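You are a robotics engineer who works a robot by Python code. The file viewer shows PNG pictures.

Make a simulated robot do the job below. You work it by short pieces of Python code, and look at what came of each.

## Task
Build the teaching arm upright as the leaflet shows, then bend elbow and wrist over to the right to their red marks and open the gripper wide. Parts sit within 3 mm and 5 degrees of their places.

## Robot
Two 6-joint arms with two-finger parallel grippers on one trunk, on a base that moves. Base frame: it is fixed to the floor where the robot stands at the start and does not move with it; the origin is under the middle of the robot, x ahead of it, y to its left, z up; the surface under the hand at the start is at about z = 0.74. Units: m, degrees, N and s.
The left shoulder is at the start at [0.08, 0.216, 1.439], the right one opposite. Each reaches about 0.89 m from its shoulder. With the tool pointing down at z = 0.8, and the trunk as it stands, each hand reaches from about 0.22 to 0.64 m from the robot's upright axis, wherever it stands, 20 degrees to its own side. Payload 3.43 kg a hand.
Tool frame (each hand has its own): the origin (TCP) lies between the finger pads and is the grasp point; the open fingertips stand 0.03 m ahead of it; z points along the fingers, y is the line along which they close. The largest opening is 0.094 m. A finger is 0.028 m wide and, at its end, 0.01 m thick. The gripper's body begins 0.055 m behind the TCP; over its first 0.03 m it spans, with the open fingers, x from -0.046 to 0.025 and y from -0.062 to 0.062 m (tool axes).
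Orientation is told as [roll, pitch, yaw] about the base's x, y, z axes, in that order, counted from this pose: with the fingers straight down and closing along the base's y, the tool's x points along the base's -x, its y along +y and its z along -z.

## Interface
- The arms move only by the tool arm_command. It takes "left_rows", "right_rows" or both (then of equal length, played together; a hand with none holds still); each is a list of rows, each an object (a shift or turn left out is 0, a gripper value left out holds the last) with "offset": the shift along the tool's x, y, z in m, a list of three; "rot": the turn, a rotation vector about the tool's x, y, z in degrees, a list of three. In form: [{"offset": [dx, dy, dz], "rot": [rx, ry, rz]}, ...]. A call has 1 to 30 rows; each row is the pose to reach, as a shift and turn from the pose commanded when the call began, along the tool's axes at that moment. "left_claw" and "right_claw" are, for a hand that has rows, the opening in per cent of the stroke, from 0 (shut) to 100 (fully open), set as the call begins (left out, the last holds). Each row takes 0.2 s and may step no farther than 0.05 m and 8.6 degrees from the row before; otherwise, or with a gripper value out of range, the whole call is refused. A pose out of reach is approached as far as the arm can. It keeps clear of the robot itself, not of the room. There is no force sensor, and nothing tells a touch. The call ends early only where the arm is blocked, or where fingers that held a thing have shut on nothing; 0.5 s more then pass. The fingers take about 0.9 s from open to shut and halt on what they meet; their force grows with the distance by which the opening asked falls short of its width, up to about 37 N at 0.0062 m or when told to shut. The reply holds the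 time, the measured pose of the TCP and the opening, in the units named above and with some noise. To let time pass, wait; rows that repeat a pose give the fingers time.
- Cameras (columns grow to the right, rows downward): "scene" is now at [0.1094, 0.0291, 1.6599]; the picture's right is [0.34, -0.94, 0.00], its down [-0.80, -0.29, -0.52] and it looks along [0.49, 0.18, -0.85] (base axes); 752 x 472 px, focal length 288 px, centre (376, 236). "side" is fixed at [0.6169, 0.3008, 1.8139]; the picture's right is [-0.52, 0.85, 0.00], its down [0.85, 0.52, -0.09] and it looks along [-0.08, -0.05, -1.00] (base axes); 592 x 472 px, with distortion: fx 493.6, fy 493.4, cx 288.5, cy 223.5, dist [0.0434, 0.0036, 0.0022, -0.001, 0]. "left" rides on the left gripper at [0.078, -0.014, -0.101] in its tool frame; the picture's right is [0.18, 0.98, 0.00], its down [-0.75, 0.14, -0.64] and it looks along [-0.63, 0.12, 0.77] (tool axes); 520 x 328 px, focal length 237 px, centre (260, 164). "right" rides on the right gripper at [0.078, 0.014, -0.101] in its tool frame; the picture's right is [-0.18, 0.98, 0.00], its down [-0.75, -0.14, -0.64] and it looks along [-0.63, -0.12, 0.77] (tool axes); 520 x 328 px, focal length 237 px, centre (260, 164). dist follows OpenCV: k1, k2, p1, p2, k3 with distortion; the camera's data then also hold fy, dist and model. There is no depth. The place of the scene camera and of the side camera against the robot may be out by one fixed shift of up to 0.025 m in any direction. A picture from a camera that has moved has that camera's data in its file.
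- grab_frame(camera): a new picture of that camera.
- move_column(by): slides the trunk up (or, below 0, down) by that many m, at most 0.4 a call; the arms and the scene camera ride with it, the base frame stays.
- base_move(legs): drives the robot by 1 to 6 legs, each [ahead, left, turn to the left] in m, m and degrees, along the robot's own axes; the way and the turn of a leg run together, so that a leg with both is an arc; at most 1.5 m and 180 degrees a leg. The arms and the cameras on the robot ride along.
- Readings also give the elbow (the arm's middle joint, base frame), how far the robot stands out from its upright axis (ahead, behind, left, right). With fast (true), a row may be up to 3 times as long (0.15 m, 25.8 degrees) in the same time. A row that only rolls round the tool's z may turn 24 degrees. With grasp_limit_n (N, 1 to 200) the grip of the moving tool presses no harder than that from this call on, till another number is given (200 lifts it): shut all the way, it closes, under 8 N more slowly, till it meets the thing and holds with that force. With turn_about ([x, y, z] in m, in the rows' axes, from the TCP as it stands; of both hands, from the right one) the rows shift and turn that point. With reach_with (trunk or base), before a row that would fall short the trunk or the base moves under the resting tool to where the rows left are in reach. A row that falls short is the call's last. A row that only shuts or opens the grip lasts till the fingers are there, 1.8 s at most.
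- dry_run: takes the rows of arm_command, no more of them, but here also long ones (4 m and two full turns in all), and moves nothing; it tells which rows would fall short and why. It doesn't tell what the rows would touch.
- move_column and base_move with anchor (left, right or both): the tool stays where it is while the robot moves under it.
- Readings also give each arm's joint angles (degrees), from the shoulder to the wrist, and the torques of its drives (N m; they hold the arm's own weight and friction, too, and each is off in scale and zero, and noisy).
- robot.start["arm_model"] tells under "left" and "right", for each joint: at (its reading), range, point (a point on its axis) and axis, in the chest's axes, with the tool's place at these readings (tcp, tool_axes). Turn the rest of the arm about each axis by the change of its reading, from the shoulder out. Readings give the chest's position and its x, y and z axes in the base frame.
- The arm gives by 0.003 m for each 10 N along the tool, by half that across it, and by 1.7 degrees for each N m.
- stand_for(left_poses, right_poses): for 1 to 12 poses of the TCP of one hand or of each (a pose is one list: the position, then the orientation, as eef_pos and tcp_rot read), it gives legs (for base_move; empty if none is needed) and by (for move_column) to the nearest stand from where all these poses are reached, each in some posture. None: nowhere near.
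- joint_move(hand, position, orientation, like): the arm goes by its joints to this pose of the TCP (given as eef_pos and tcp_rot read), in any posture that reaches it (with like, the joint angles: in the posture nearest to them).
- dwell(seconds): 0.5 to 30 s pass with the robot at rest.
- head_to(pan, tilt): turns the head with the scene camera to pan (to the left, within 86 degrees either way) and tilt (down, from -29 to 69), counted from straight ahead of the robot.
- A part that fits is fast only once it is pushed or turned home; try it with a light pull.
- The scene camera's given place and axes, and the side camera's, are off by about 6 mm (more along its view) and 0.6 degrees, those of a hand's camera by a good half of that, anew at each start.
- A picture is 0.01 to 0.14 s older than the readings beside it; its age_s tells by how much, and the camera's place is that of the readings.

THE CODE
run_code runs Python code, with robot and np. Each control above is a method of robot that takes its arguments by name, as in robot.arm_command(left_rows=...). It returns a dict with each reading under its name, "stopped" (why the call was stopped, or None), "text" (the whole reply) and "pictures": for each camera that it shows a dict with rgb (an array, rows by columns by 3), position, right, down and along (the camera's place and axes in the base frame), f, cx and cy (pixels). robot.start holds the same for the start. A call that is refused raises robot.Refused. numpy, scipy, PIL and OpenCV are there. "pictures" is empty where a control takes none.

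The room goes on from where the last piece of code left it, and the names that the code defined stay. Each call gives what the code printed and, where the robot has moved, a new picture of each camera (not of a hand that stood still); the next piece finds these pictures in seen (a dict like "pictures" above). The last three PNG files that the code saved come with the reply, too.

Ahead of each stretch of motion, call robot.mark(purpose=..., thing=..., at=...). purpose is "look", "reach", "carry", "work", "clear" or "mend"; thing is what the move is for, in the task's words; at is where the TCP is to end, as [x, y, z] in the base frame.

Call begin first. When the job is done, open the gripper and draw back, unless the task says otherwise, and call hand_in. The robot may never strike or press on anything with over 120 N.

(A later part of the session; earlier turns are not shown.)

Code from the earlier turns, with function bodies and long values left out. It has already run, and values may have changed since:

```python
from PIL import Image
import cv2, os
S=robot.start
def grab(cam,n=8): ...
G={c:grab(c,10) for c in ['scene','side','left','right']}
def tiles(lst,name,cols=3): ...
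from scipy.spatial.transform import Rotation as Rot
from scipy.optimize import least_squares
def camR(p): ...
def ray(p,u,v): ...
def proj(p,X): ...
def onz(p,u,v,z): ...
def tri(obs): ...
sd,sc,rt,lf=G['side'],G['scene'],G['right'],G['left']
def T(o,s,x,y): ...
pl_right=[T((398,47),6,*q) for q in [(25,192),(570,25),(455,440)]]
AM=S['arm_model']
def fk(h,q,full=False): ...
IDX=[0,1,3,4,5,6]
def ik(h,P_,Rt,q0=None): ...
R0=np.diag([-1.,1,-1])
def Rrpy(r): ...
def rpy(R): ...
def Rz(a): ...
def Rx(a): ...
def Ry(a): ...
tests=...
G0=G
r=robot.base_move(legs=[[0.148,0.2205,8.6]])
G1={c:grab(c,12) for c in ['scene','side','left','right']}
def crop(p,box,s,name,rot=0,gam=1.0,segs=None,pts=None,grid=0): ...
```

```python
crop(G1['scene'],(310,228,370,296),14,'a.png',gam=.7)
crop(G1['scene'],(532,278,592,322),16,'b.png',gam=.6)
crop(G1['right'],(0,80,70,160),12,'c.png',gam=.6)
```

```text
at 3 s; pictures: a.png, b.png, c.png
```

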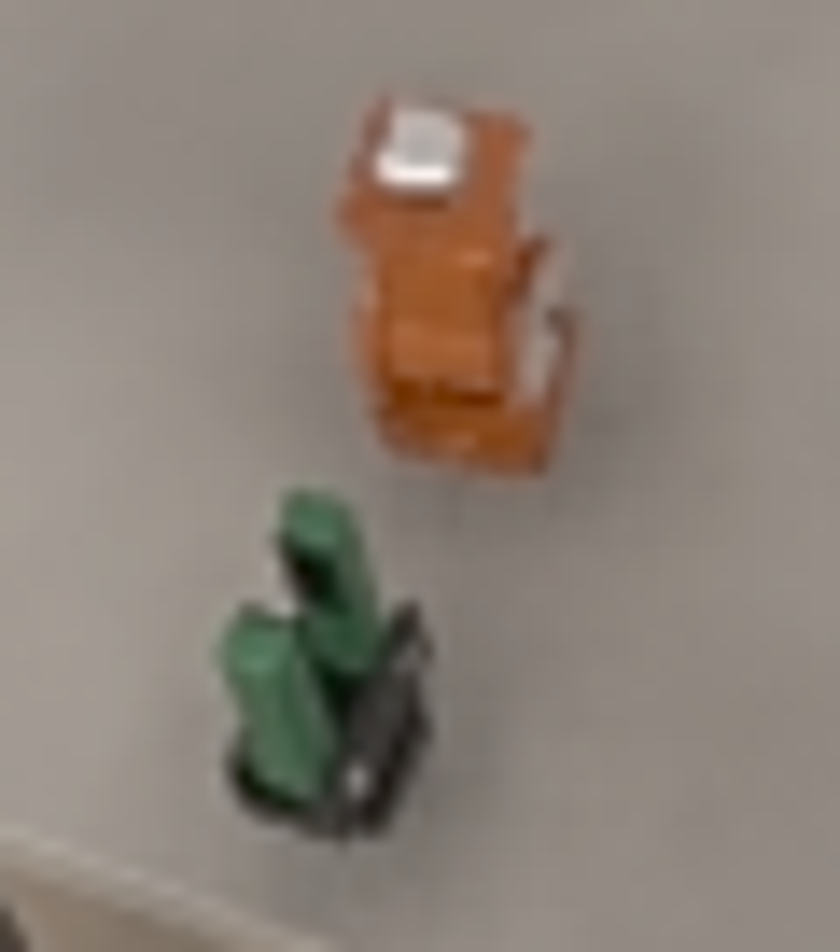

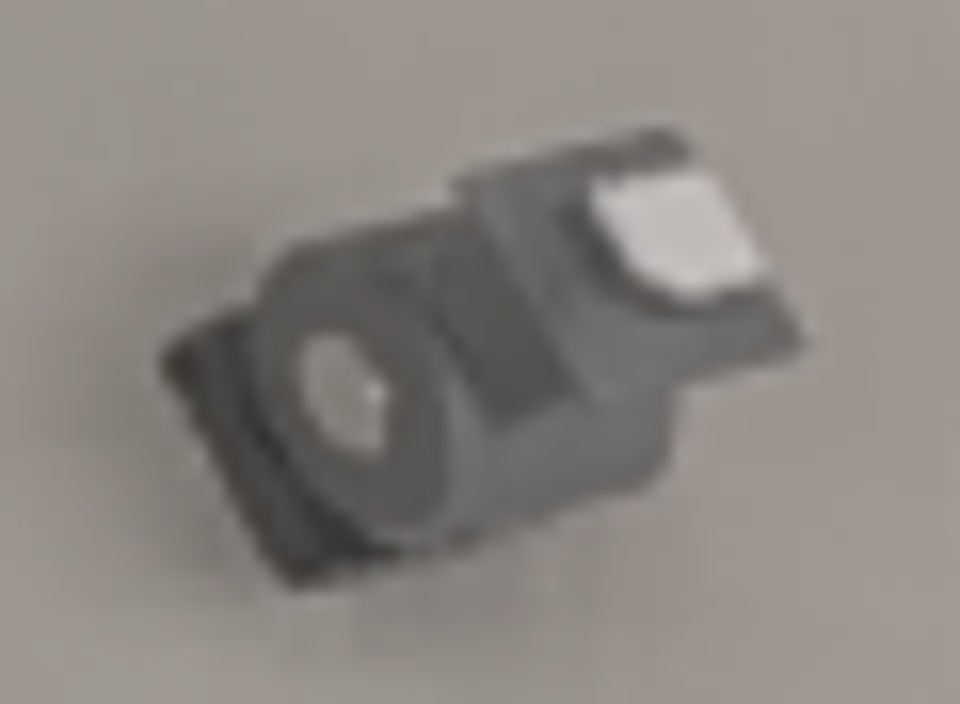

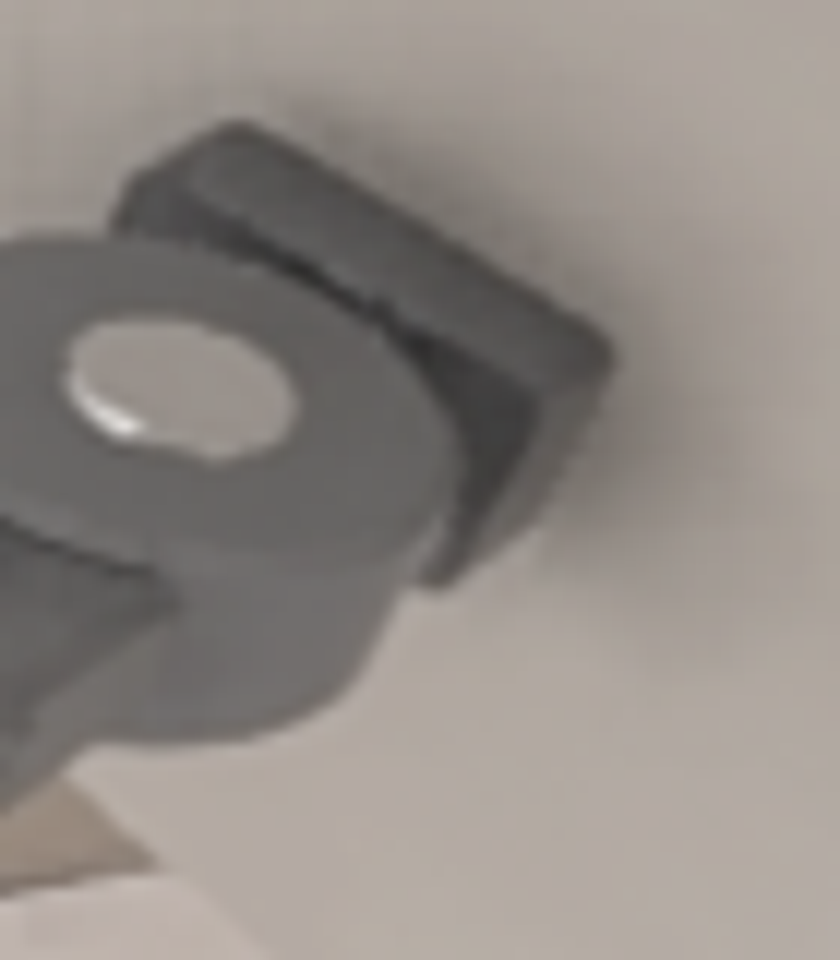

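```python
r1=G1['right']; l1=G1['left']; s1=G1['scene']
pl_r1=[T((185,5),9,*q) for q in [(93,255),(888,78),(969,845),(327,965)]]
for i in range(4):
    print(i,onz(r1,*pl_r1[i],.744),tri([(r1,*pl_r1[i]),(rt,*pl_right[i])]) if i<3 else '')
print('peg',tri([(r1,*T((185,5),9,566,647)),(rt,*T((398,47),6,333,385))]))
gs=lambda x,y:(sd,*T((84,208),12,x-576,y)); g0=lambda x,y:(rt,*T((194,139),8,x,y-576)); g1=lambda x,y:(r1,*T((0,80),12,x,y))
print('fl FR',tri([gs(878,122),g0(228,915)]))
print('fl FL',tri([gs(912,385),g0(385,993)]))
print('fl BR',tri([gs(608,160),g0(120,1018)]))
print('bot FR',tri([gs(1102,160),g0(270,614),g1(243,120)]))
print('bot FL',tri([gs(1140,430),g0(424,705),g1(617,350)]))
print('hub',tri([gs(1025,268),g0(333,778),g1(182,388)]))
print('foot top FL',tri([g0(420,752),g1(548,405)]))
ls=lambda x,y:(l1,*T((50,40),10,x,y)); l0=lambda x,y:(lf,*T((260,130),6,x-576,y-576))
print('green1',tri([ls(180,460),l0(915,875)]),'green2',tri([ls(282,745),l0(895,968)]))
print('table corner',tri([(lf,449,124),(l1,293,64)]))
print(onz(l1,293,64,.74),onz(l1,17,173,.744))
# mount estimate
for h,rr,pp in [('right',S,G0),('right',r,G1),('left',S,G0),('left',r,G1)]:
    Rt=Rrpy(rr[h+'_tcp_rot']); p=pp[h]
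    print(h,Rt.T@(p['position']-np.array(rr[h+'_eef_pos'])),(camR(p)@Rt).ravel())
```

```text
0 [0.6358 0.2695 0.744 ] (array([0.635 , 0.2703, 0.7469]), [0.0002, 0.0002])
1 [0.616  0.3991 0.744 ] (array([0.6154, 0.3989, 0.7468]), [0.0002, 0.0002])
2 [0.744  0.4182 0.744 ] (array([0.7427, 0.4183, 0.7451]), [0.0007, 0.0007])
3 [0.7649 0.2896 0.744 ] 
peg (array([0.689 , 0.345 , 0.7826]), [0.0001, 0.0001])
fl FR (array([ 0.7173, -0.0491,  0.845 ]), [0.0004, 0.0004])
fl FL (array([ 0.751 , -0.0225,  0.8409]), [0.0, 0.0])
fl BR (array([ 0.7452, -0.083 ,  0.8437]), [0.0006, 0.0006])
bot FR (array([ 0.7116, -0.049 ,  0.7423]), [0.0013, 0.0006, 0.0011])
bot FL (array([ 0.7489, -0.0173,  0.7412]), [0.0018, 0.0012, 0.0015])
hub (array([ 0.7303, -0.0342,  0.7883]), [0.0011, 0.001, 0.0009])
foot top FL (array([ 0.7487, -0.0175,  0.7589]), [0.0001, 0.0001])
green1 (array([0.4737, 0.5906, 0.8379]), [0.0002, 0.0002]) green2 (array([0.505 , 0.5963, 0.8379]), [0.0008, 0.0008])
table corner (array([0.4078, 0.8224, 0.7254]), [0.0008, 0.0008])
[0.4033 0.8192 0.74  ] [0.7514 0.4114 0.744 ]
right [ 0.0761  0.0137 -0.1003] [-0.1829  0.9831  0.0014 -0.7537 -0.1393 -0.6423 -0.6313 -0.1185  0.7665]
right [ 0.076   0.015  -0.1007] [-0.1818  0.9833  0.0012 -0.7563 -0.139  -0.6393 -0.6285 -0.1171  0.769 ]
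left [ 0.0784 -0.0163 -0.1011] [ 0.1834  0.983  -0.0019 -0.7537  0.1394 -0.6423 -0.6311  0.1193  0.7665]
left [ 0.0793 -0.0145 -0.101 ] [ 0.1858  0.9826  0.0021 -0.7536  0.1438 -0.6415 -0.6306  0.1176  0.7672]
at 3 s; pictures: none, as the robot has not moved
```

```python
from scipy.ndimage import map_coordinates, gaussian_filter
from PIL import ImageDraw
# ---------- primitives: prism from bottom ring and top ring
class Prim:
    def __init__(s,bot,top,smooth=False,use=True,name=''):
        s.V=np.vstack([bot,top]); s.n=len(bot); s.smooth=smooth; s.use=use; s.name=name
    def tf(s,R,t):
        V=s.V@R.T+t; return Prim(V[:s.n],V[s.n:],s.smooth,s.use,s.name)
    def planes(s):
        n=s.n;V=s.V;c=V.mean(0);N=[];D=[]
        tr=[(i,(i+1)%n,n+i) for i in range(n)]+[(0,n//3,2*n//3),(n,n+n//3,n+2*n//3)]
        for a,b,d in tr:
            nn=np.cross(V[b]-V[a],V[d]-V[a]); nn/=np.linalg.norm(nn)+1e-15
            if nn@(V[a]-c)<0: nn=-nn
            N.append(nn);D.append(nn@V[a])
        return np.array(N),np.array(D)
    def edges(s,o):
        N,D=s.planes(); fr=N@o-D>0; n=s.n; E=[]
        for i in range(n):
            j=(i+1)%n
            if fr[i] or fr[n]: E.append((i,j,fr[i]!=fr[n]))
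            if fr[i] or fr[n+1]: E.append((n+i,n+j,fr[i]!=fr[n+1]))
            if (fr[i]!=fr[j]) or (fr[i] and not s.smooth): E.append((j,n+j,fr[i]!=fr[j]))
        return E
def box(x0,x1,y0,y1,z0,z1,**k):
    r=np.array([[x0,y0],[x1,y0],[x1,y1],[x0,y1]]); return Prim(np.c_[r,[z0]*4],np.c_[r,[z1]*4],**k)
def cbox(wx,wy,z0,z1,**k): return box(-wx/2,wx/2,-wy/2,wy/2,z0,z1,**k)
_a=np.linspace(0,2*np.pi,33)[:-1]; _c=np.cos(_a)*1.0032;_s=np.sin(_a)*1.0032; _o=np.ones(32)
def cylz(r,z0,z1,**k): return Prim(np.c_[r*_c,r*_s,_o*z0],np.c_[r*_c,r*_s,_o*z1],smooth=True,**k)
def cylx(r,x0,x1,z,y=0,**k): return Prim(np.c_[_o*x0,y+r*_c,z+r*_s],np.c_[_o*x1,y+r*_c,z+r*_s],smooth=True,**k)
def pegring(w,c,z):
    h=w/2; return np.array([[-h,-h+c,z],[-h+c,-h,z],[h,-h,z],[h,h,z],[-h,h,z]])
def peg(w,cf,z0,z1,b,bz):
    c=cf*w
    return [Prim(pegring(w,c,z0),pegring(w,c,z1-bz),name='peg',use=False),Prim(pegring(w,c,z1-bz),pegring(w-2*b,c-.586*b,z1),name='pegtop',use=False),
            Prim(pegring(w-2*b,c-.586*b,z1-1e-5),pegring(w-2*b,c-.586*b,z1+1e-5),name='pegface')]
def handprims(op):
    L=[box(-.046,.027,-.066,.066,-.14,-.052,use=False)]
    for sg in (1,-1):
        L.append(box(-.017,.017,sg*(op/2-.001),sg*(op/2+.017),-.056,.012,use=False))
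        L.append(box(-.013,.013,sg*(op/2-.001),sg*(op/2+.013),.012,.033,use=False))
    return L
PAR={}; SIG={}; PRI={}
def setp(sig=None,**k):
    for a,v in k.items():
        PAR[a]=float(v); PRI[a]=float(v)
        if sig is not None: SIG[a]=sig
for c,(st,sr) in dict(right=(.003,.35),left=(.003,.35),side=(.015,.6),scene=(.02,.6)).items():
    for i in 'xyz': setp(st,**{f'{c}_t{i}':0}); setp(sr,**{f'{c}_r{i}':0})
def cam(v,Q=None):
    Q=PAR if Q is None else Q; p=v['pic']; c=v['cam']
    if 'R' not in v: v['R']=camR(p)
    R=v['R']; t=np.array([Q[f'{c}_t{i}'] for i in 'xyz']); w=np.radians([Q[f'{c}_r{i}'] for i in 'xyz'])
    R2=cv2.Rodrigues(w)[0].T@R
    q=dict(p); q['position']=np.array(p['position'])+R.T@t; q['right'],q['down'],q['along']=R2; return q
def m_base(Q,**k):
    return [cbox(Q['pl_w'],Q['pl_w'],0,Q['pl_t'],name='plate'),cylz(Q['d0_r'],Q['pl_t'],Q['d0_h'],name='d0'),cylz(Q['d1_r'],Q['d0_h'],Q['d1_h'],name='d1')]+peg(Q['p0_w'],Q['p_cf'],Q['d1_h'],Q['d1_h']+Q['p0_h'],Q['p_b'],Q['p_b'])
def m_grey(Q,**k):
    return [cbox(Q['g_fw'],Q['g_fw'],0,Q['g_fh'],name='foot'),cylx(Q['g_r'],-Q['g_l']/2,Q['g_l']/2,Q['g_z'],name='drum'),cylx(Q['g_hr'],-Q['g_l']/2-Q['g_ht'],-Q['g_l']/2,Q['g_z'],name='hub'),
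      cbox(Q['g_nx'],Q['g_ny'],Q['g_z'],Q['g_h']-Q['g_tt'],name='neck'),cbox(Q['g_tw'],Q['g_tw'],Q['g_h']-Q['g_tt'],Q['g_h'],name='flange')]+peg(Q['p1_w'],Q['p_cf'],Q['g_h'],Q['g_h']+Q['p1_h'],Q['p_b'],Q['p_b'])
setp(.003,pl_w=.13,pl_t=.004,d0_r=.044,d0_h=.012,d1_r=.04,d1_h=.026,p0_w=.026,p0_h=.014,g_fw=.048,g_fh=.017,g_r=.028,g_l=.044,g_z=.046,g_hr=.009,g_nx=.032,g_ny=.032,g_h=.102,g_tt=.004,g_tw=.044,p1_w=.024,p1_h=.013)
setp(.001,g_ht=.001,p_b=.0015); setp(.05,p_cf=.3); setp(.01,tz=.742)
setp(.02,base_x=.689,base_y=.3447,grey_x=.746,grey_y=-.0525); setp(10,base_w=8.7,grey_w=-51)
MODEL=dict(base=m_base,grey=m_grey)
def ontable(n): return lambda Q:(Rz(Q[n+'_w']),np.array([Q[n+'_x'],Q[n+'_y'],Q['tz']]))
def scene_prims(v,Q):
    L=[]
    for n,pf in v['parts'].items():
        o=pf(Q); R,t=o[:2]; kw=o[2] if len(o)>2 else {}
        for p in MODEL[n](Q,**kw):
            q=p.tf(R,t); q.name=n+'.'+q.name; L.append(q)
    return L
MOUNT={}
for h,sg in (('right',1),('left',-1)):
    M=camR(dict(right=[-.1829*sg,.9831,0],down=[-.7543,-.1403*sg,-.6413],along=[-.6305,-.1173*sg,.7672]))
    MOUNT[h]=(M,np.array([.0778,.0145*sg,-.1009]))
def tcp_from(p,h):
    M,t=MOUNT[h]; Rt=camR(p).T@M; return np.array(p['position'])-Rt@t,Rt
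def mkview(pic,c,parts,op=None,name='',w=1.):
    v=dict(pic=pic,cam=c,parts=parts,name=name,w=w,occ=[],skip=set())
    if c in MOUNT:
        t,R=tcp_from(pic,c); v['tcp']=(R,t); v['occ']=[p.tf(R,t) for p in handprims(.094 if op is None else op)]
    a=pic['rgb'].astype(float); v['img']=gaussian_filter(a,(.5,.5,0))
    return v
def samples(v,step=1.5,all_=False):
    c=cam(v); o=c['position']; L=scene_prims(v,PAR); out=[]; off=0
    for p in L:
        if (p.use or all_) and not (p.name in v['skip'] and not all_):
            dep=(p.V-o)@c['along']; uv=proj(c,p.V)
            for a,b,sil in p.edges(o):
                if min(dep[a],dep[b])<.02: continue
                l=np.linalg.norm(uv[a]-uv[b])
                if l>2000 or l<.3: continue
                if p.smooth and abs(a-b)!=p.n: n=max(1,int(l/step)); ts=(np.arange(n)+.5)/n
                elif all_: n=max(1,int(l/step)); ts=(np.arange(n)+.5)/n
                else:
                    if l<3: continue
                    ts=np.linspace(1.4/l,1-1.4/l,max(1,int((l-2.8)/step)+1))
                for t in ts: out.append((off+a,off+b,t,sil))
        off+=len(p.V)
    if not out: return None
    out=np.array(out,float); V=np.vstack([p.V for p in L]); ia=out[:,0].astype(int); ib=out[:,1].astype(int); t=out[:,2:3]
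    X=V[ia]*(1-t)+V[ib]*t; vis=np.ones(len(X),bool); d=o-X; ln=np.linalg.norm(d,axis=1); d=d/ln[:,None]
    for p in L+v['occ']:
        N,D=p.planes(); num=(D-.00012)[None]-X@N.T; den=d@N.T
        with np.errstate(all='ignore'): tt=num/den
        t0=np.max(np.where(den<0,tt,-1e9),1); t1=np.min(np.where(den>0,tt,1e9),1)
        vis&=~((t1>np.maximum(t0,0))&(t0<ln))
    uv=proj(c,X); H,W=v['img'].shape[:2]
    vis&=(uv[:,0]>4)&(uv[:,0]<W-4)&(uv[:,1]>4)&(uv[:,1]<H-4)
    for poly in v.get('mask',[]):
        vis&=np.array([cv2.pointPolygonTest(np.array(poly,np.float32),(float(a),float(b)),False)<0 for a,b in uv])
    tg=proj(c,X+(V[ib]-V[ia])*1e-3)-uv; tg/=np.linalg.norm(tg,axis=1)[:,None]
    nm=np.array(sum([[p.name]*len(p.V) for p in L],[]))[ia]
    return dict(ia=ia[vis],ib=ib[vis],t=t[vis],uv=uv[vis],tg=tg[vis],sil=out[vis,3]>0,nm=nm[vis])
def match(v,rng=2.0,thr=3.):
    s=samples(v)
    if s is None or len(s['uv'])==0: return None
    n=np.c_[-s['tg'][:,1],s['tg'][:,0]]; ds=np.arange(-rng-.5,rng+.51,.125)
    prof=0
    for k in (-.8,0,.8):
        pp=s['uv'][:,None]+n[:,None]*ds[None,:,None]+k*s['tg'][:,None]-.5
        prof=prof+np.stack([cv2.remap(v['img'][...,ch].astype(np.float32),pp[...,0].astype(np.float32),pp[...,1].astype(np.float32),cv2.INTER_CUBIC) for ch in range(3)],-1)/3
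    g=np.linalg.norm(prof[:,8:]-prof[:,:-8],axis=2)/np.sqrt(3); dd=ds[4:-4]
    g=gaussian_filter(g,(0,1.5))
    pk=np.zeros_like(g,bool); pk[:,1:-1]=(g[:,1:-1]>=g[:,2:])&(g[:,1:-1]>g[:,:-2])
    sc_=np.where(pk,g*np.exp(-.5*(dd/rng)**2*1.5),0); i=sc_.argmax(1); ar=np.arange(len(i)); gm=g[ar,i]
    ok=(sc_[ar,i]>0)&(gm>thr)
    # drop samples that have another, parallel model edge very near
    D=s['uv'][:,None]-s['uv'][None]; dn=np.abs((D*n[:,None]).sum(2)); dt=np.abs((D*s['tg'][:,None]).sum(2)); par=np.abs(s['tg']@s['tg'].T)>.9
    amb=((dn>.45)&(dn<1.8)&(dt<1.0)&par).any(1)
    s['n']=n; s['m']=s['uv']+n*dd[i][:,None]; s['w']=np.minimum(1,gm/15)*np.where(s['sil'],1,.6)*np.where(amb,.35,1)*v['w']
    return {k:x[ok] for k,x in s.items()}
def fit(views,free,rngs=(2.5,2,1.5,1.2),verbose=True,extra=None):
    free=list(free)
    for rng in rngs:
        Ms=[(v,match(v,rng)) for v in views]; Ms=[(v,m) for v,m in Ms if m is not None and len(m['w'])]
        def raw(Q):
            out=[]
            for v,m in Ms:
                V=np.vstack([p.V for p in scene_prims(v,Q)]); X=V[m['ia']]*(1-m['t'])+V[m['ib']]*m['t']
                out.append(((proj(cam(v,Q),X)-m['m'])*m['n']).sum(1))
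            return out
        W=np.concatenate([m['w'] for v,m in Ms]); sg=np.array([SIG[k] for k in free])
        ex=(lambda Q:np.zeros(0)) if extra is None else extra
        r0=np.concatenate(raw(PAR)); e0=ex(PAR); J=[];Je=[]
        for k in free:
            Q=dict(PAR); Q[k]+=SIG[k]*1e-3; J.append((np.concatenate(raw(Q))-r0)/1e-3); Je.append((ex(Q)-e0)/1e-3)
        J=np.array(J).T; Je=np.array(Je).T.reshape(len(e0),len(free)); x0=np.array([(PAR[k]-PRI[k]) for k in free])/sg; dx=np.zeros(len(free))
        for it in range(12):
            rr=r0+J@dx; w=W/np.sqrt(1+(rr/(.25*rng))**2)/.5
            A=np.vstack([J*w[:,None],Je,np.eye(len(free))]); b=-np.r_[r0*w,e0,x0]
            dx=np.linalg.lstsq(A,b,rcond=None)[0]
        for k,d_,s_ in zip(free,dx,sg): PAR[k]+=d_*s_
    if verbose:
        C=np.sqrt(np.diag(np.linalg.inv(A.T@A)))*sg
        print('; '.join(f'{k}={PAR[k]*1000:.2f}({c*1000:.2f})' if SIG[k]<.045 else f'{k}={PAR[k]:.2f}({c:.2f})' for k,c in zip(free,C)))
        print([(v['name'],len(x),round(float(np.median(np.abs(x))),2)) for (v,m),x in zip(Ms,raw(PAR))])
def show(v,name=None,part=None,size=700,gam=.7,box_=None,pad=8,ov=True):
    s=samples(v,step=.7,all_=True); uv=s['uv']
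    if box_ is None:
        u=uv if part is None else uv[[any(x.startswith(q) for q in part.split(',')) for x in s['nm']]]
        lo=u.min(0)-pad; hi=u.max(0)+pad; c=(lo+hi)/2; r=int(max(hi-lo)/2)+1; box_=(int(c[0])-r,int(c[1])-r,int(c[0])+r,int(c[1])+r)
    a=(255*(v['pic']['rgb']/255.)**gam).astype(np.uint8); k=size/(box_[2]-box_[0])
    im=Image.fromarray(a).crop(box_).resize((size,int(round(k*(box_[3]-box_[1])))),Image.BICUBIC); d=ImageDraw.Draw(im)
    if ov:
        for x,y in (uv-box_[:2])*k: d.ellipse([x-.8,y-.8,x+.8,y+.8],fill=(0,255,255))
    d.text((3,3),f"{v['name']} {box_} k={k:.3f}",fill=(255,255,0))
    if name: im.save(name)
    return im
def sheet(ims,name,cols=2):
    w=max(i.width for i in ims); h=max(i.height for i in ims); rows=(len(ims)+cols-1)//cols
    o=Image.new('RGB',(w*min(cols,len(ims)),h*rows))
    for k,i in enumerate(ims): o.paste(i,((k%cols)*w,(k//cols)*h))
    o.save(name)
TB=lambda *n:{k:ontable(k) for k in n}
V={}
V['s0']=mkview(G0['side'],'side',TB('base','grey'),name='s0')
V['r0']=mkview(G0['right'],'right',TB('base','grey'),name='r0')
V['r1']=mkview(G1['right'],'right',TB('base','grey'),name='r1')
CP=lambda c:[f'{c}_{a}{i}' for a in 'tr' for i in 'xyz']
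PP=lambda n:[n+'_x',n+'_y',n+'_w']
BD=['pl_w','pl_t','d0_r','d0_h','d1_r','d1_h','p0_w','p0_h','p_cf']; GD=[k for k in PAR if k.startswith('g_')]+['p1_w','p1_h']
import time; t0=time.time()
fit([V['s0'],V['r0'],V['r1']],CP('side')+CP('right')+PP('base')+PP('grey')+['tz']+BD+GD,rngs=(3,2.5,2,1.5,1.2,1.2))
print(time.time()-t0)
sheet([show(V[k],part=p,size=520) for p in ('base','grey') for k in ('s0','r0','r1')],'a.png',3)
```

```text
side_tx=7.93(4.52); side_ty=2.88(4.50); side_tz=4.61(3.18); side_rx=0.18(0.19); side_ry=-0.43(0.19); side_rz=-0.00(0.10); right_tx=-0.50(2.79); right_ty=-0.00(2.84); right_tz=-0.12(2.83); right_rx=-0.26(0.10); right_ry=0.15(0.07); right_rz=0.03(0.06); base_x=690.04(3.08); base_y=344.82(2.97); base_w=8.77(0.11); grey_x=746.89(3.33); grey_y=-50.91(3.22); grey_w=-48.57(0.29); tz=743.12(2.90); pl_w=128.60(0.23); pl_t=6.42(0.72); d0_r=45.32(0.11); d0_h=13.61(0.69); d1_r=40.93(0.13); d1_h=27.22(0.70); p0_w=29.01(0.21); p0_h=14.13(0.31); p_cf=0.31(0.01); g_fw=50.86(0.34); g_fh=17.36(0.48); g_r=28.46(0.17); g_l=41.45(0.54); g_z=45.90(0.37); g_hr=10.72(0.22); g_nx=31.82(2.21); g_ny=33.85(1.00); g_h=103.76(0.57); g_tt=0.60(0.83); g_tw=43.61(0.36); g_ht=3.24(0.39); p1_w=23.24(0.42); p1_h=14.58(0.78)
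[('s0', 646, 0.09), ('r0', 749, 0.21), ('r1', 769, 0.16)]
1.4370396137237549
at 3 s; pictures: a.png
```

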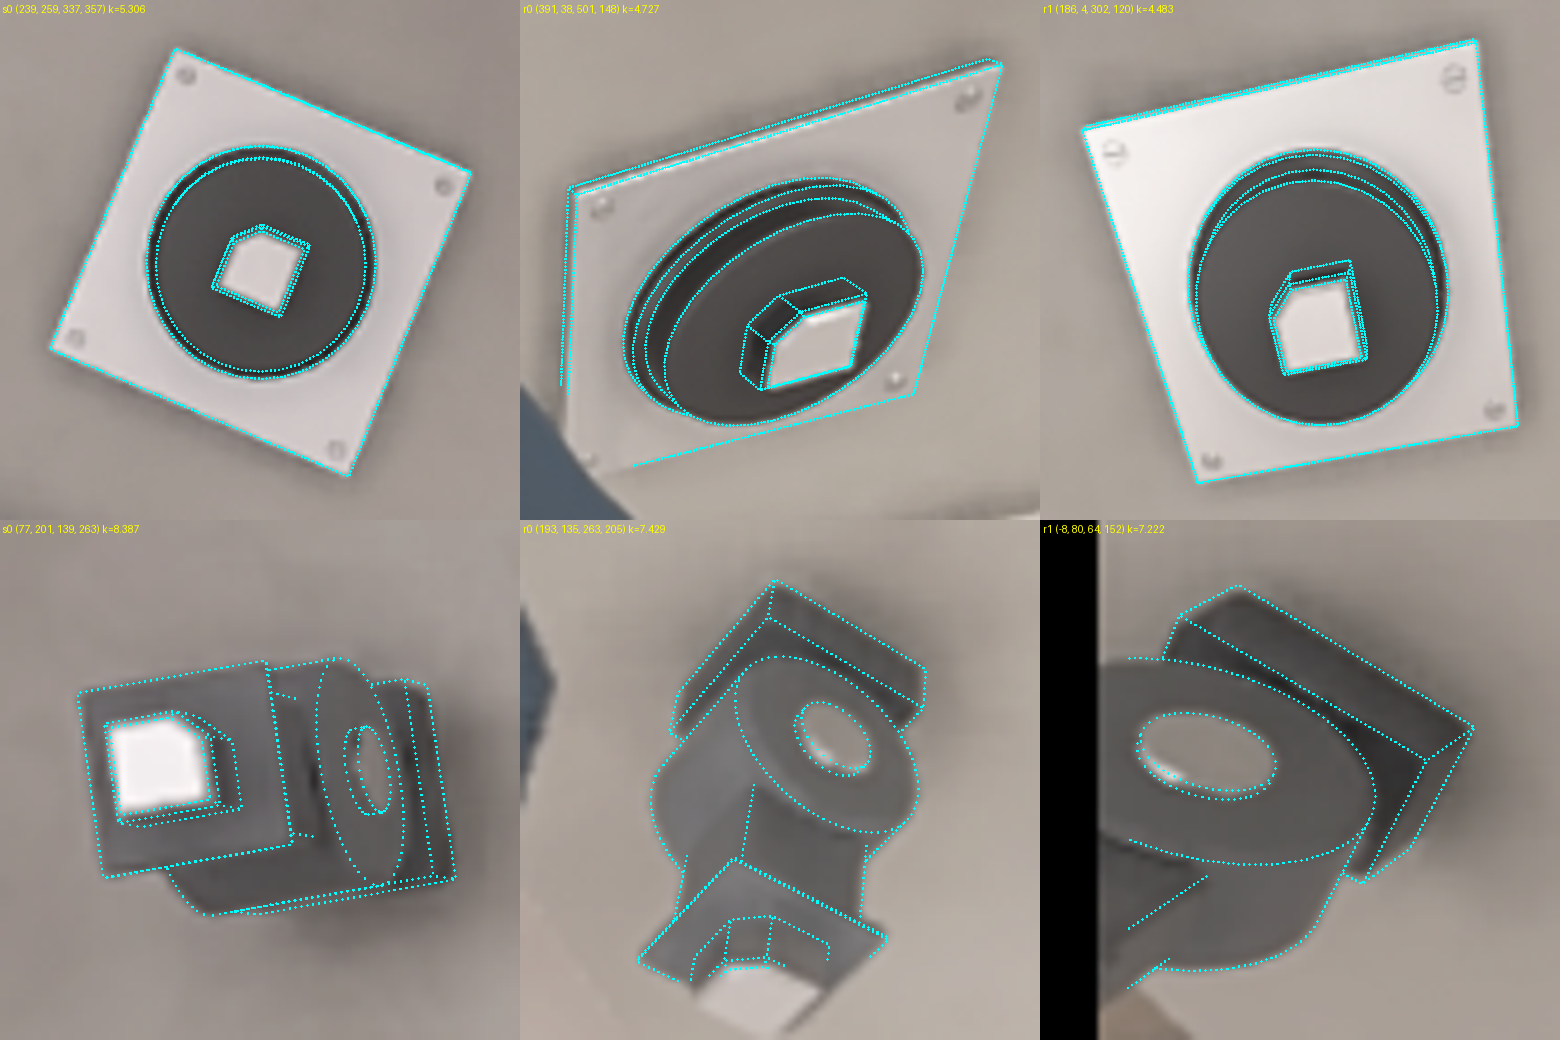

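```python
from scipy.interpolate import PchipInterpolator
def actual(h):
    p=robot.grab_frame(camera=h)['pictures'][h]; return tcp_from(p,h)
CMD={h:actual(h) for h in ('left','right')}
LOG=[]
def path(h,wps,v=.042,w=7.5,nmin=3,blend=.03):
    # wps: list of (pos,R); smooth, eased path from the commanded pose
    p0,R0_=CMD[h]; Pw=[p0]+[np.array(p,float) for p,R in wps]; Rw=[R0_]+[R for p,R in wps]
    from scipy.spatial.transform import Slerp
    cost=[max(np.linalg.norm(Pw[i+1]-Pw[i])/v,np.degrees(Rot.from_matrix(Rw[i].T@Rw[i+1]).magnitude())/w,1e-6) for i in range(len(wps))]
    s=np.r_[0,np.cumsum(cost)]; L=s[-1]; sl=Slerp(s,Rot.from_matrix(Rw)); Pw=np.array(Pw)
    n=max(nmin,int(np.ceil(L+min(2,L)))); ta=min(2.,n/2); t=np.arange(1,n+1.); vm=L/(n-ta)
    u=np.where(t<ta,.5*vm*t*t/ta,np.where(t>n-ta,L-.5*vm*(n-t)**2/ta,vm*(t-ta/2))); u=np.clip(u,0,L); u[-1]=L
    out=[]
    for x in u:
        hw=min(blend/v,x,L-x); xs=np.clip(x+np.linspace(-hw,hw,21),0,L)
        out.append((np.array([np.interp(xs,s,Pw[:,k]).mean() for k in range(3)]),sl(xs).mean().as_matrix()))
    return out
def rows_of(h,poses):
    p0,R0_=CMD[h]
    return [dict(offset=(R0_.T@(p-p0)).tolist(),rot=np.degrees(Rot.from_matrix(R0_.T@R).as_rotvec()).tolist()) for p,R in poses]
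def report(h,r):
    p,R=actual(h)
    print(h,'t',r['time_s'],'stopped',r['stopped'],'| cmd',CMD[h][0],rpy(CMD[h][1]).round(2),'| act',p,rpy(R).round(2),'| read',r[h+'_eef_pos'],r[h+'_tcp_rot'],'open',r[h+'_opening'])
    print('   q',r[h+'_joint angles'],'tau',r[h+'_joint torques'])
    LOG.append((h,r,p,R,CMD[h]))
def play(h,poses,claw=None,dry=False,**kw):
    rows=rows_of(h,poses); a={h+'_rows':rows}
    if dry:
        print(len(rows),robot.dry_run(**a)['text']); return
    if claw is not None: a[h+'_claw']=claw
    r=robot.arm_command(**a,**kw); CMD[h]=poses[-1]
    if r['stopped']: print(r['text']); CMD[h]=actual(h)
    report(h,r); return r
def down(y,tilt=0): return Rz(y)@Ry(-tilt)@R0
print(CMD['right'][0],rpy(CMD['right'][1]),CMD['left'][0],rpy(CMD['left'][1]))
tgt=np.array([PAR['grey_x'],PAR['grey_y'],0.915]); Rg=down(PAR['grey_w']+90)
ps=path('right',[(tgt+[-.005,.02,.03],Rg),(tgt,Rg)])
play('right',ps,dry=True)
robot.mark(purpose='reach',thing='grey shoulder part of the teaching arm',at=[tgt[0],tgt[1],0.835])
r=play('right',ps)
V['r2']=mkview(grab('right',12),'right',TB('base','grey'),name='r2')
show(V['r2'],'a.png',part='grey',size=900)
```

```text
[0.6422 0.3649 1.0348] [-0.0411 -0.037   8.3655] [0.3969 0.7702 0.9718] [-0.1154  0.0695  8.5674]
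13 every row is in reach
right t 5.9 stopped None | cmd [ 0.7469 -0.0509  0.915 ] [ 0.    0.   41.43] | act [ 0.7471 -0.0529  0.9142] [ 0.1  -0.17 41.43] | read [0.7453, -0.0518, 0.9147] [0.1, 0.0, 41.4] open 0.0939
   q [18.0, 26.7, 0.0, 67.8, 0.1, -94.5, -51.1] tau [-0.84, 15.05, -0.71, 7.75, -0.02, -0.06, 0.09]
at 6 s; pictures: scene, right, side, a.png
```

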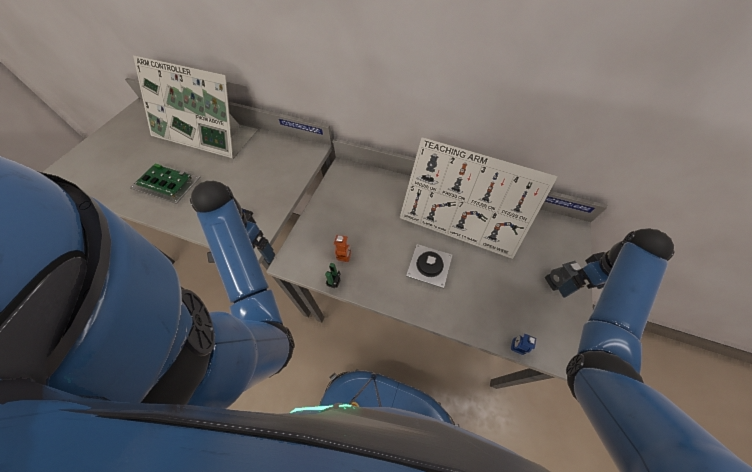

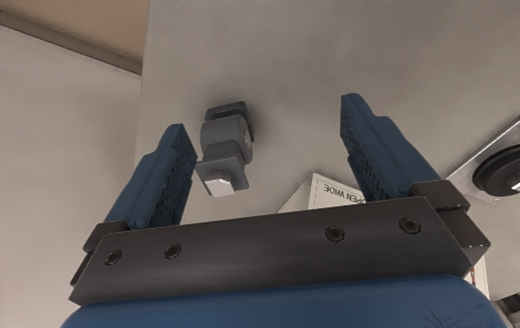

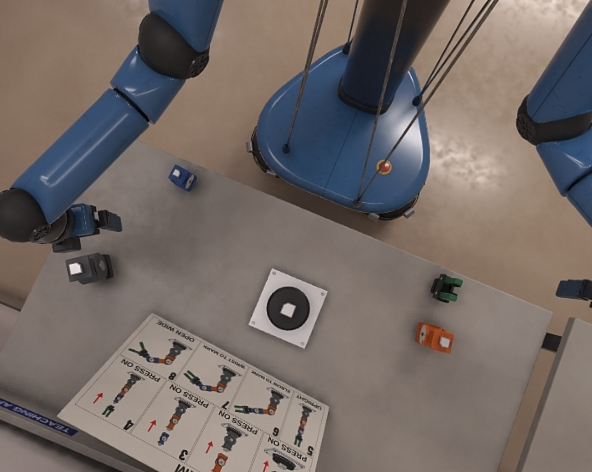

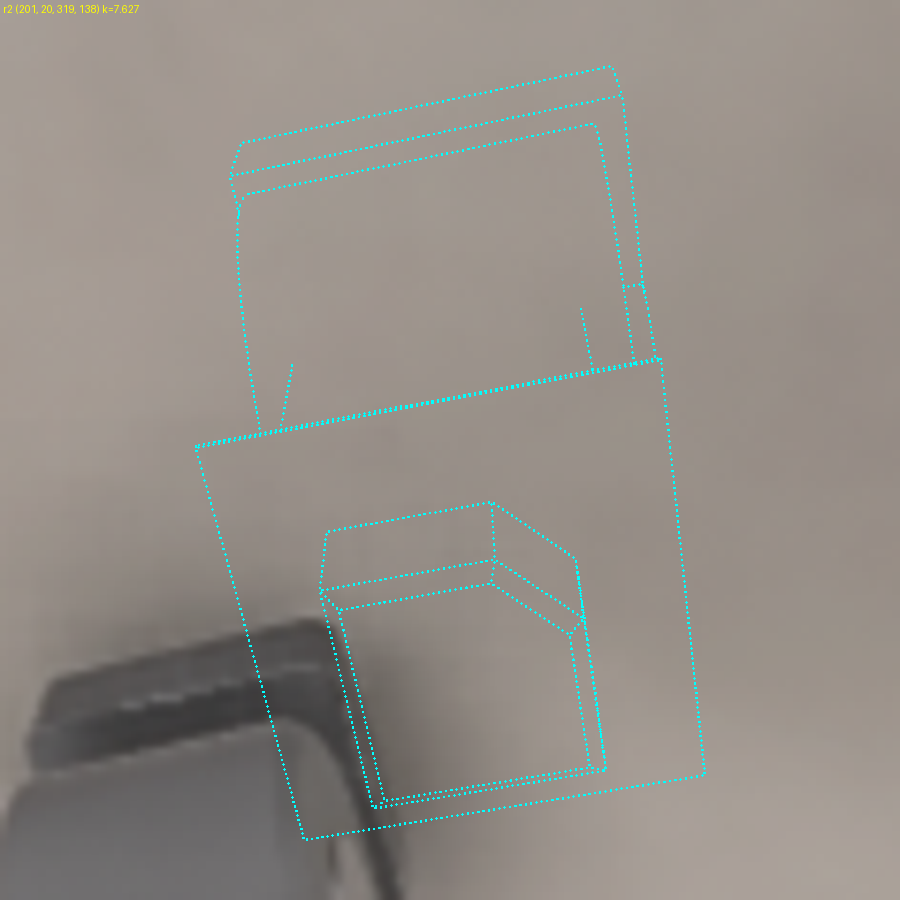

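```python
def ontable(n): return lambda Q:(Rz(Q[n+'_w']),np.array([Q[n+'_x'],Q[n+'_y'],Q['tz']]))
s2=grab('side',6)
x=onz(cam(V['s0']),75.5,268.5,PAR['tz']+.118); print(x, onz(cam(V['r2']),219,187,PAR['tz']+.118))
setp(.02,grey2_x=x[0],grey2_y=x[1]); setp(10,grey2_w=-48.6)
pp=dict(base=ontable('base'),grey=ontable('grey2'))
V['r2']['parts']=pp; V['s2']=mkview(s2,'side',pp,name='s2')
V['r2']['skip']={'base.plate','base.d0','base.d1','base.pegface'}
fit([V['r2'],V['s2']],PP('grey2'),rngs=(4,3,2,1.5))
V['r2']['skip']=set()
sheet([show(V['r2'],part='grey'),show(V['s2'],part='grey'),show(V['r2'],part='base'),show(V['r2'],part='grey',ov=False)],'a.png')
d=np.abs(s2['rgb'].astype(int)-G0['side']['rgb']).max(2); Image.fromarray(np.clip(d*4,0,255).astype(np.uint8)).save('b.png')
```

```text
[ 0.828  -0.0434  0.8611] [ 0.8343 -0.0448  0.8611]
grey2_x=828.17(0.11); grey2_y=-44.02(0.10); grey2_w=-46.17(0.33)
[('r2', 204, 0.54), ('s2', 654, 0.13)]
at 6 s; pictures: a.png, b.png
```

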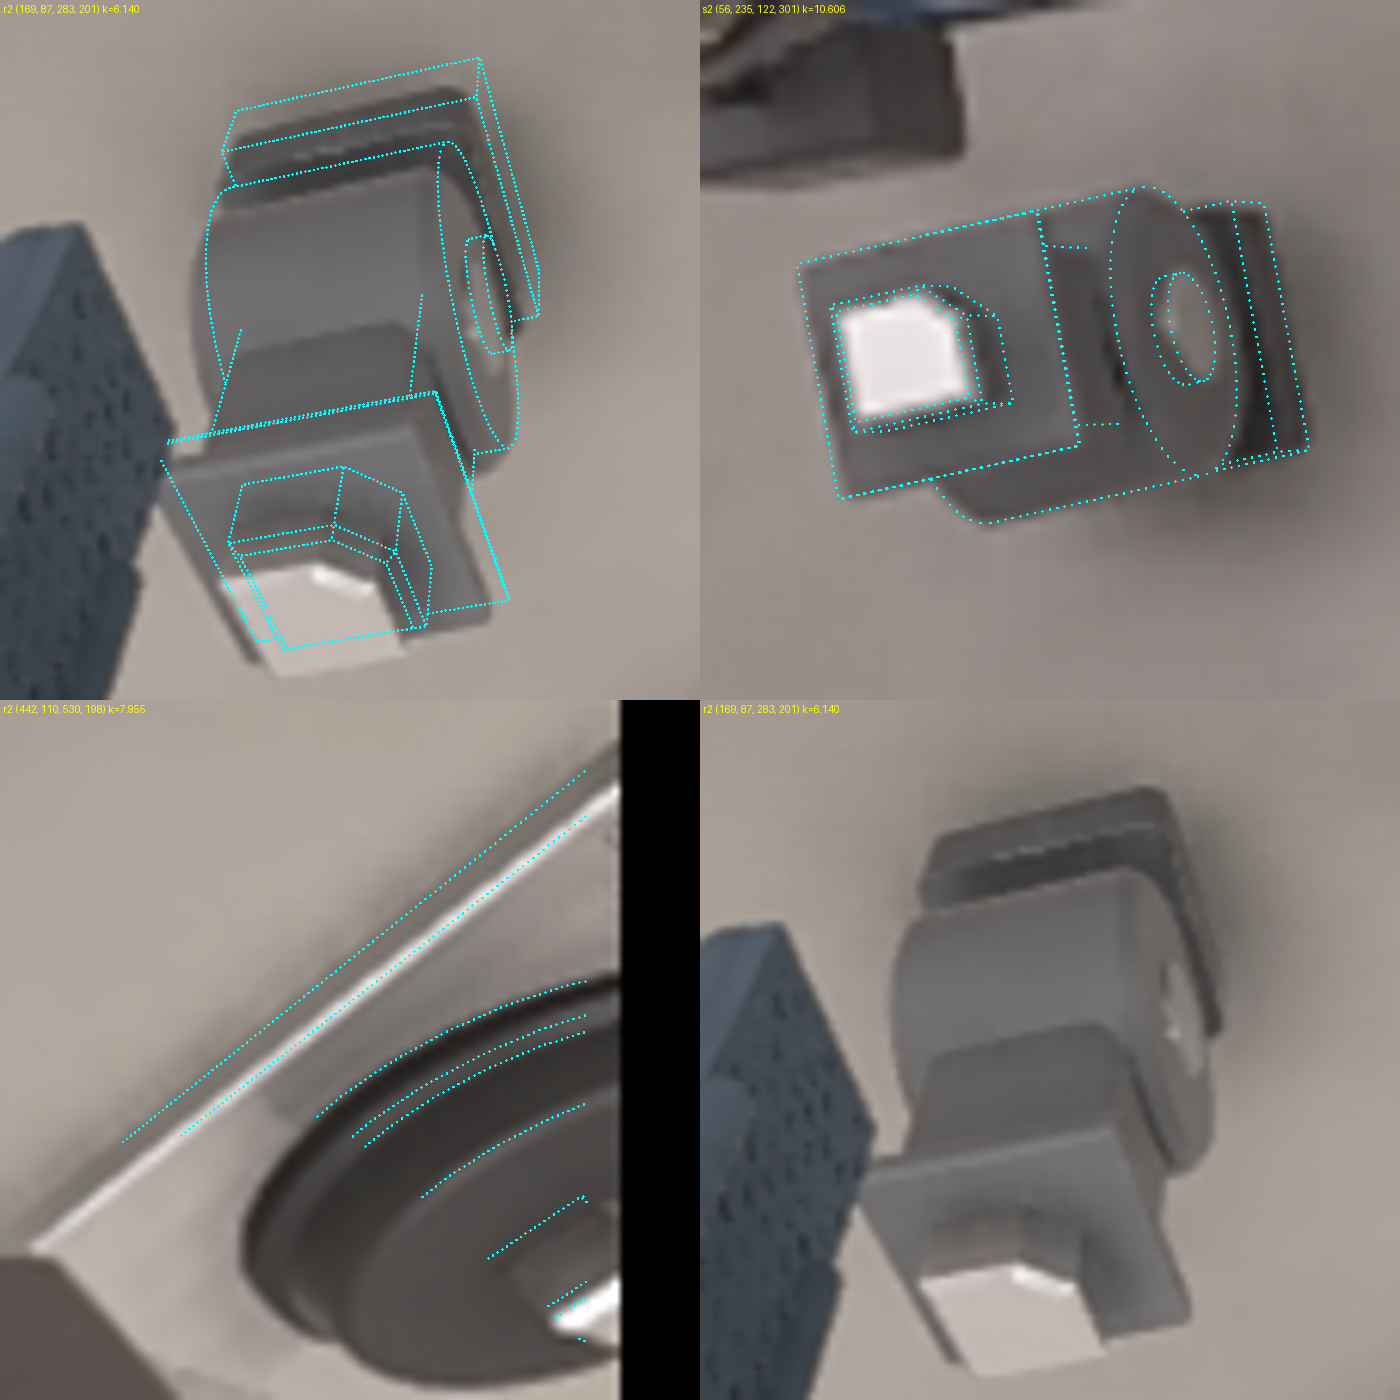

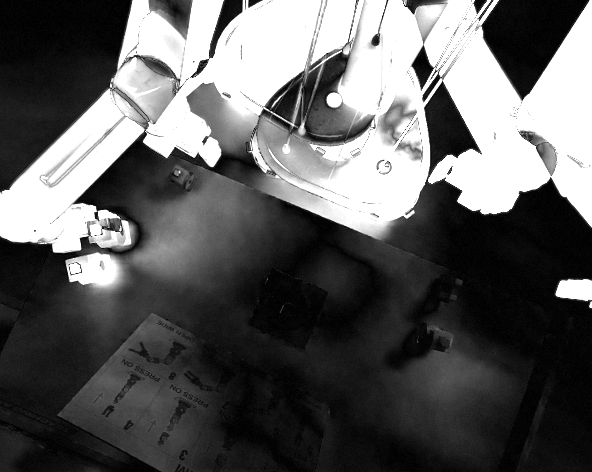

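```python
pa=robot.grab_frame(camera='right')['pictures']['right']; print(pa['position'],pa['age_s'],V['r2']['pic']['position'])
print({k:(v['position'],v['along'],v['age_s']) for k,v in r['pictures'].items()})
g=grab('right',12); print(np.abs(gaussian_filter(g['rgb'].astype(float)-V['r2']['pic']['rgb'],(1,1,0))).max())
V['r2']=mkview(g,'right',pp,name='r2')
setp(.02,tmp_x=.8343,tmp_y=-.0448); setp(10,tmp_w=-47)
V['r2']['parts']=dict(grey=ontable('tmp'))
fit([V['r2']],PP('tmp'),rngs=(4,3,2,1.5))
V['r2']['parts']=dict(grey=ontable('tmp'),base=ontable('base'))
setp(.002,g_tt=.004)
for wgt in (100,1000,5000,30000):
    fit([V[k] for k in ('s0','r0','r1','r2','s2')],CP('side')+CP('right')+PP('base')+PP('grey')+PP('grey2')+PP('tmp')+['tz']+BD+GD,rngs=(2.5,1.5),verbose=wgt==30000,
    extra=lambda Q:wgt*np.array([Q['tmp_x']-Q['grey2_x'],Q['tmp_y']-Q['grey2_y'],(Q['tmp_w']-Q['grey2_w'])*.0003]))
sheet([show(V[k],part=p,size=480) for p in ('base','grey') for k in ('s2','r0','r1','r2')],'a.png',4)
```

```text
[ 0.6791 -0.0938  1.0149] 0.019 [ 0.6791 -0.0938  1.0149]
{}
2.7078623669829676
tmp_x=834.13(0.08); tmp_y=-43.16(0.07); tmp_w=-44.11(0.26)
[('r2', 436, 0.48)]
side_tx=12.68(2.54); side_ty=6.98(2.65); side_tz=4.20(2.91); side_rx=0.08(0.14); side_ry=-0.53(0.14); side_rz=-0.21(0.05); right_tx=5.62(0.53); right_ty=1.90(1.88); right_tz=1.43(2.19); right_rx=-0.32(0.08); right_ry=0.23(0.03); right_rz=-0.12(0.02); base_x=693.31(0.30); base_y=351.00(0.51); base_w=8.99(0.07); grey_x=751.22(0.34); grey_y=-44.56(0.57); grey_w=-48.31(0.28); grey2_x=832.49(0.31); grey2_y=-36.51(0.57); grey2_w=-44.68(0.26); tmp_x=832.49(0.31); tmp_y=-36.50(0.57); tmp_w=-44.68(0.25); tz=742.98(2.83); pl_w=128.73(0.11); pl_t=6.24(0.21); d0_r=45.38(0.08); d0_h=13.45(0.33); d1_r=41.02(0.10); d1_h=27.01(0.26);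 p0_w=28.64(0.19); p0_h=14.71(0.26); p_cf=0.31(0.01); g_fw=49.89(0.23); g_fh=18.31(0.38); g_r=28.43(0.10); g_l=42.97(0.25); g_z=46.59(0.28); g_hr=10.66(0.16); g_nx=32.62(0.54); g_ny=33.61(0.60); g_h=105.26(0.32); g_tt=3.66(0.49); g_tw=43.39(0.21); g_ht=2.66(0.22); p1_w=23.64(0.27); p1_h=13.38(0.28)
[('s0', 644, 0.15), ('r0', 753, 0.32), ('r1', 790, 0.2), ('r2', 514, 0.21), ('s2', 646, 0.14)]
at 6 s; pictures: a.png
```

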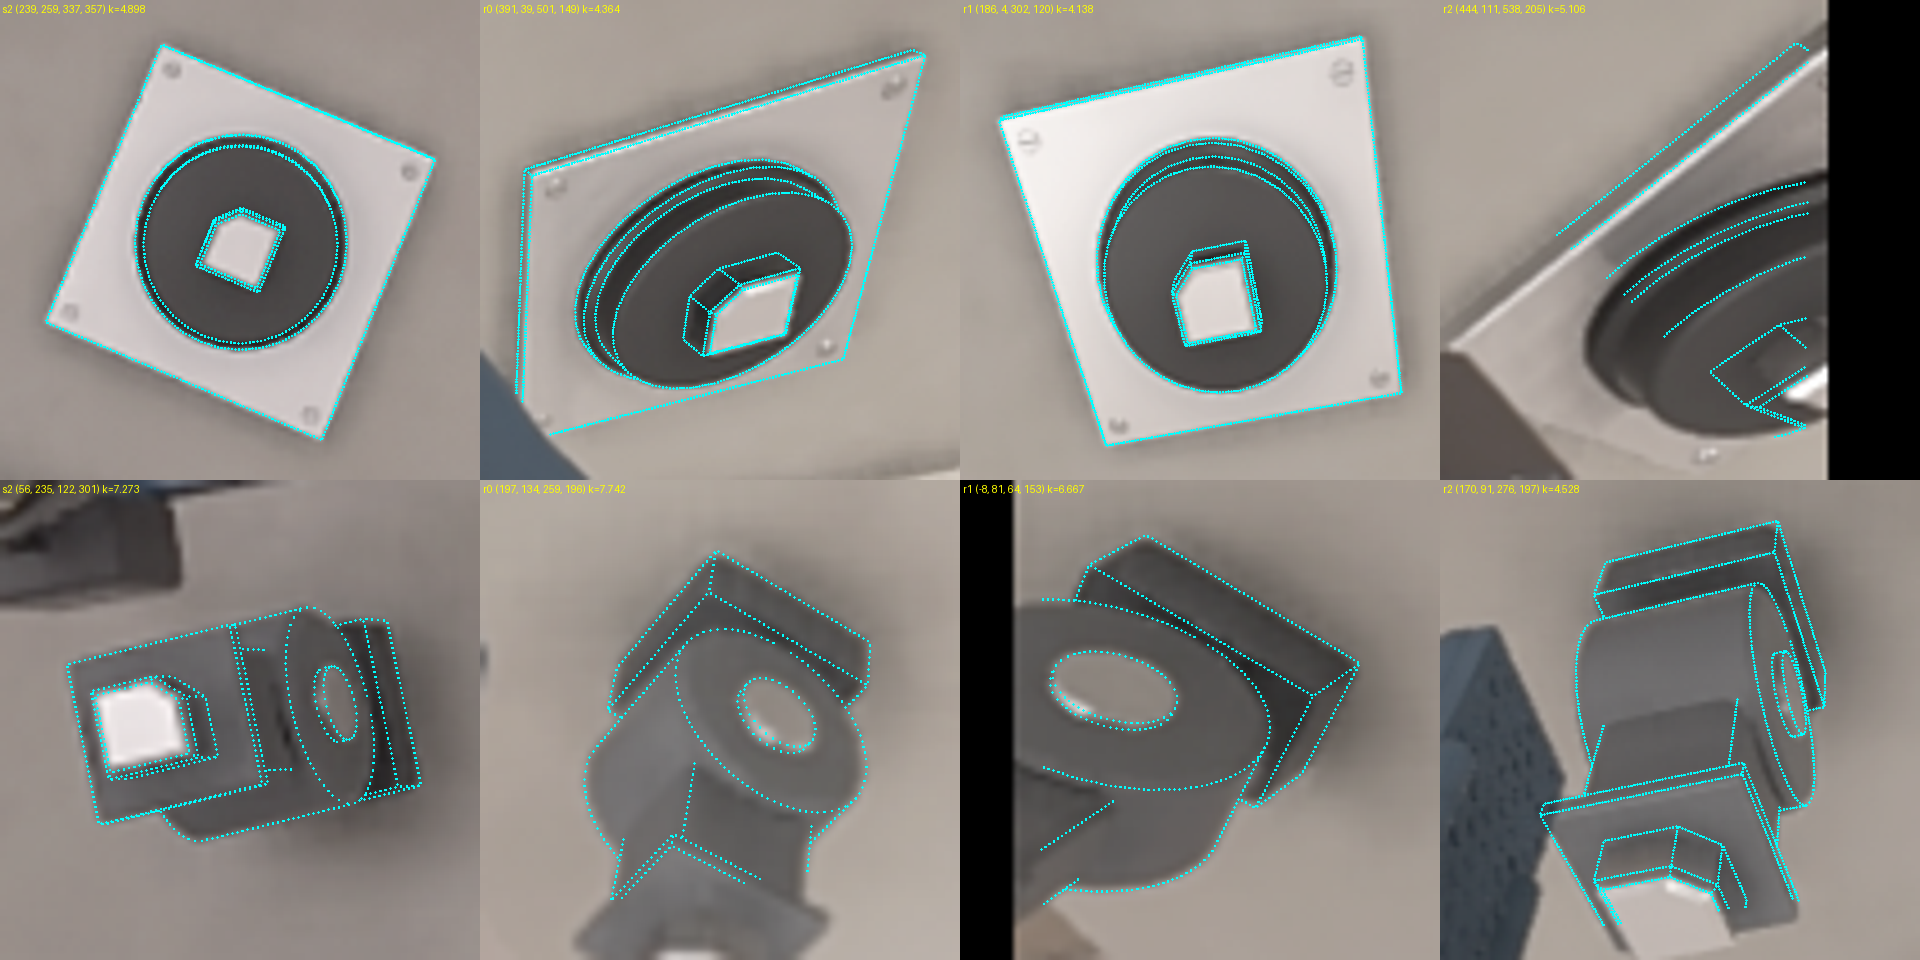

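```python
def handoverlay(v,op,box_,size=800,corr=True,gam=.6):
    R,t=v['tcp']; c=cam(v) if corr else v['pic']; segs=[]
    for sg in (1,-1):
        y=sg*op/2
        for A,B in [((-.014,y,.03),(.014,y,.03)),((.014,y,.03),(.014,y,-.055)),((-.014,y,.03),(-.014,y,-.055)),((0,y,.03),(0,y,-.055)),((-.014,y,0),(.014,y,0))]:
            segs.append((R@A+t,R@B+t))
    segs.append((R@(.025,-.062,-.055)+t,R@(.025,.062,-.055)+t))
    return crop(c,box_,size/(box_[2]-box_[0]),None,gam=gam,segs=segs)
v=V['r1']
sheet([handoverlay(v,.094,(90,110,220,240)),handoverlay(v,.094,(320,85,450,215)),handoverlay(v,.094,(90,110,220,240),corr=False),handoverlay(v,.094,(320,85,450,215),corr=False)],'a.png')
```

```text
at 6 s; pictures: a.png
```

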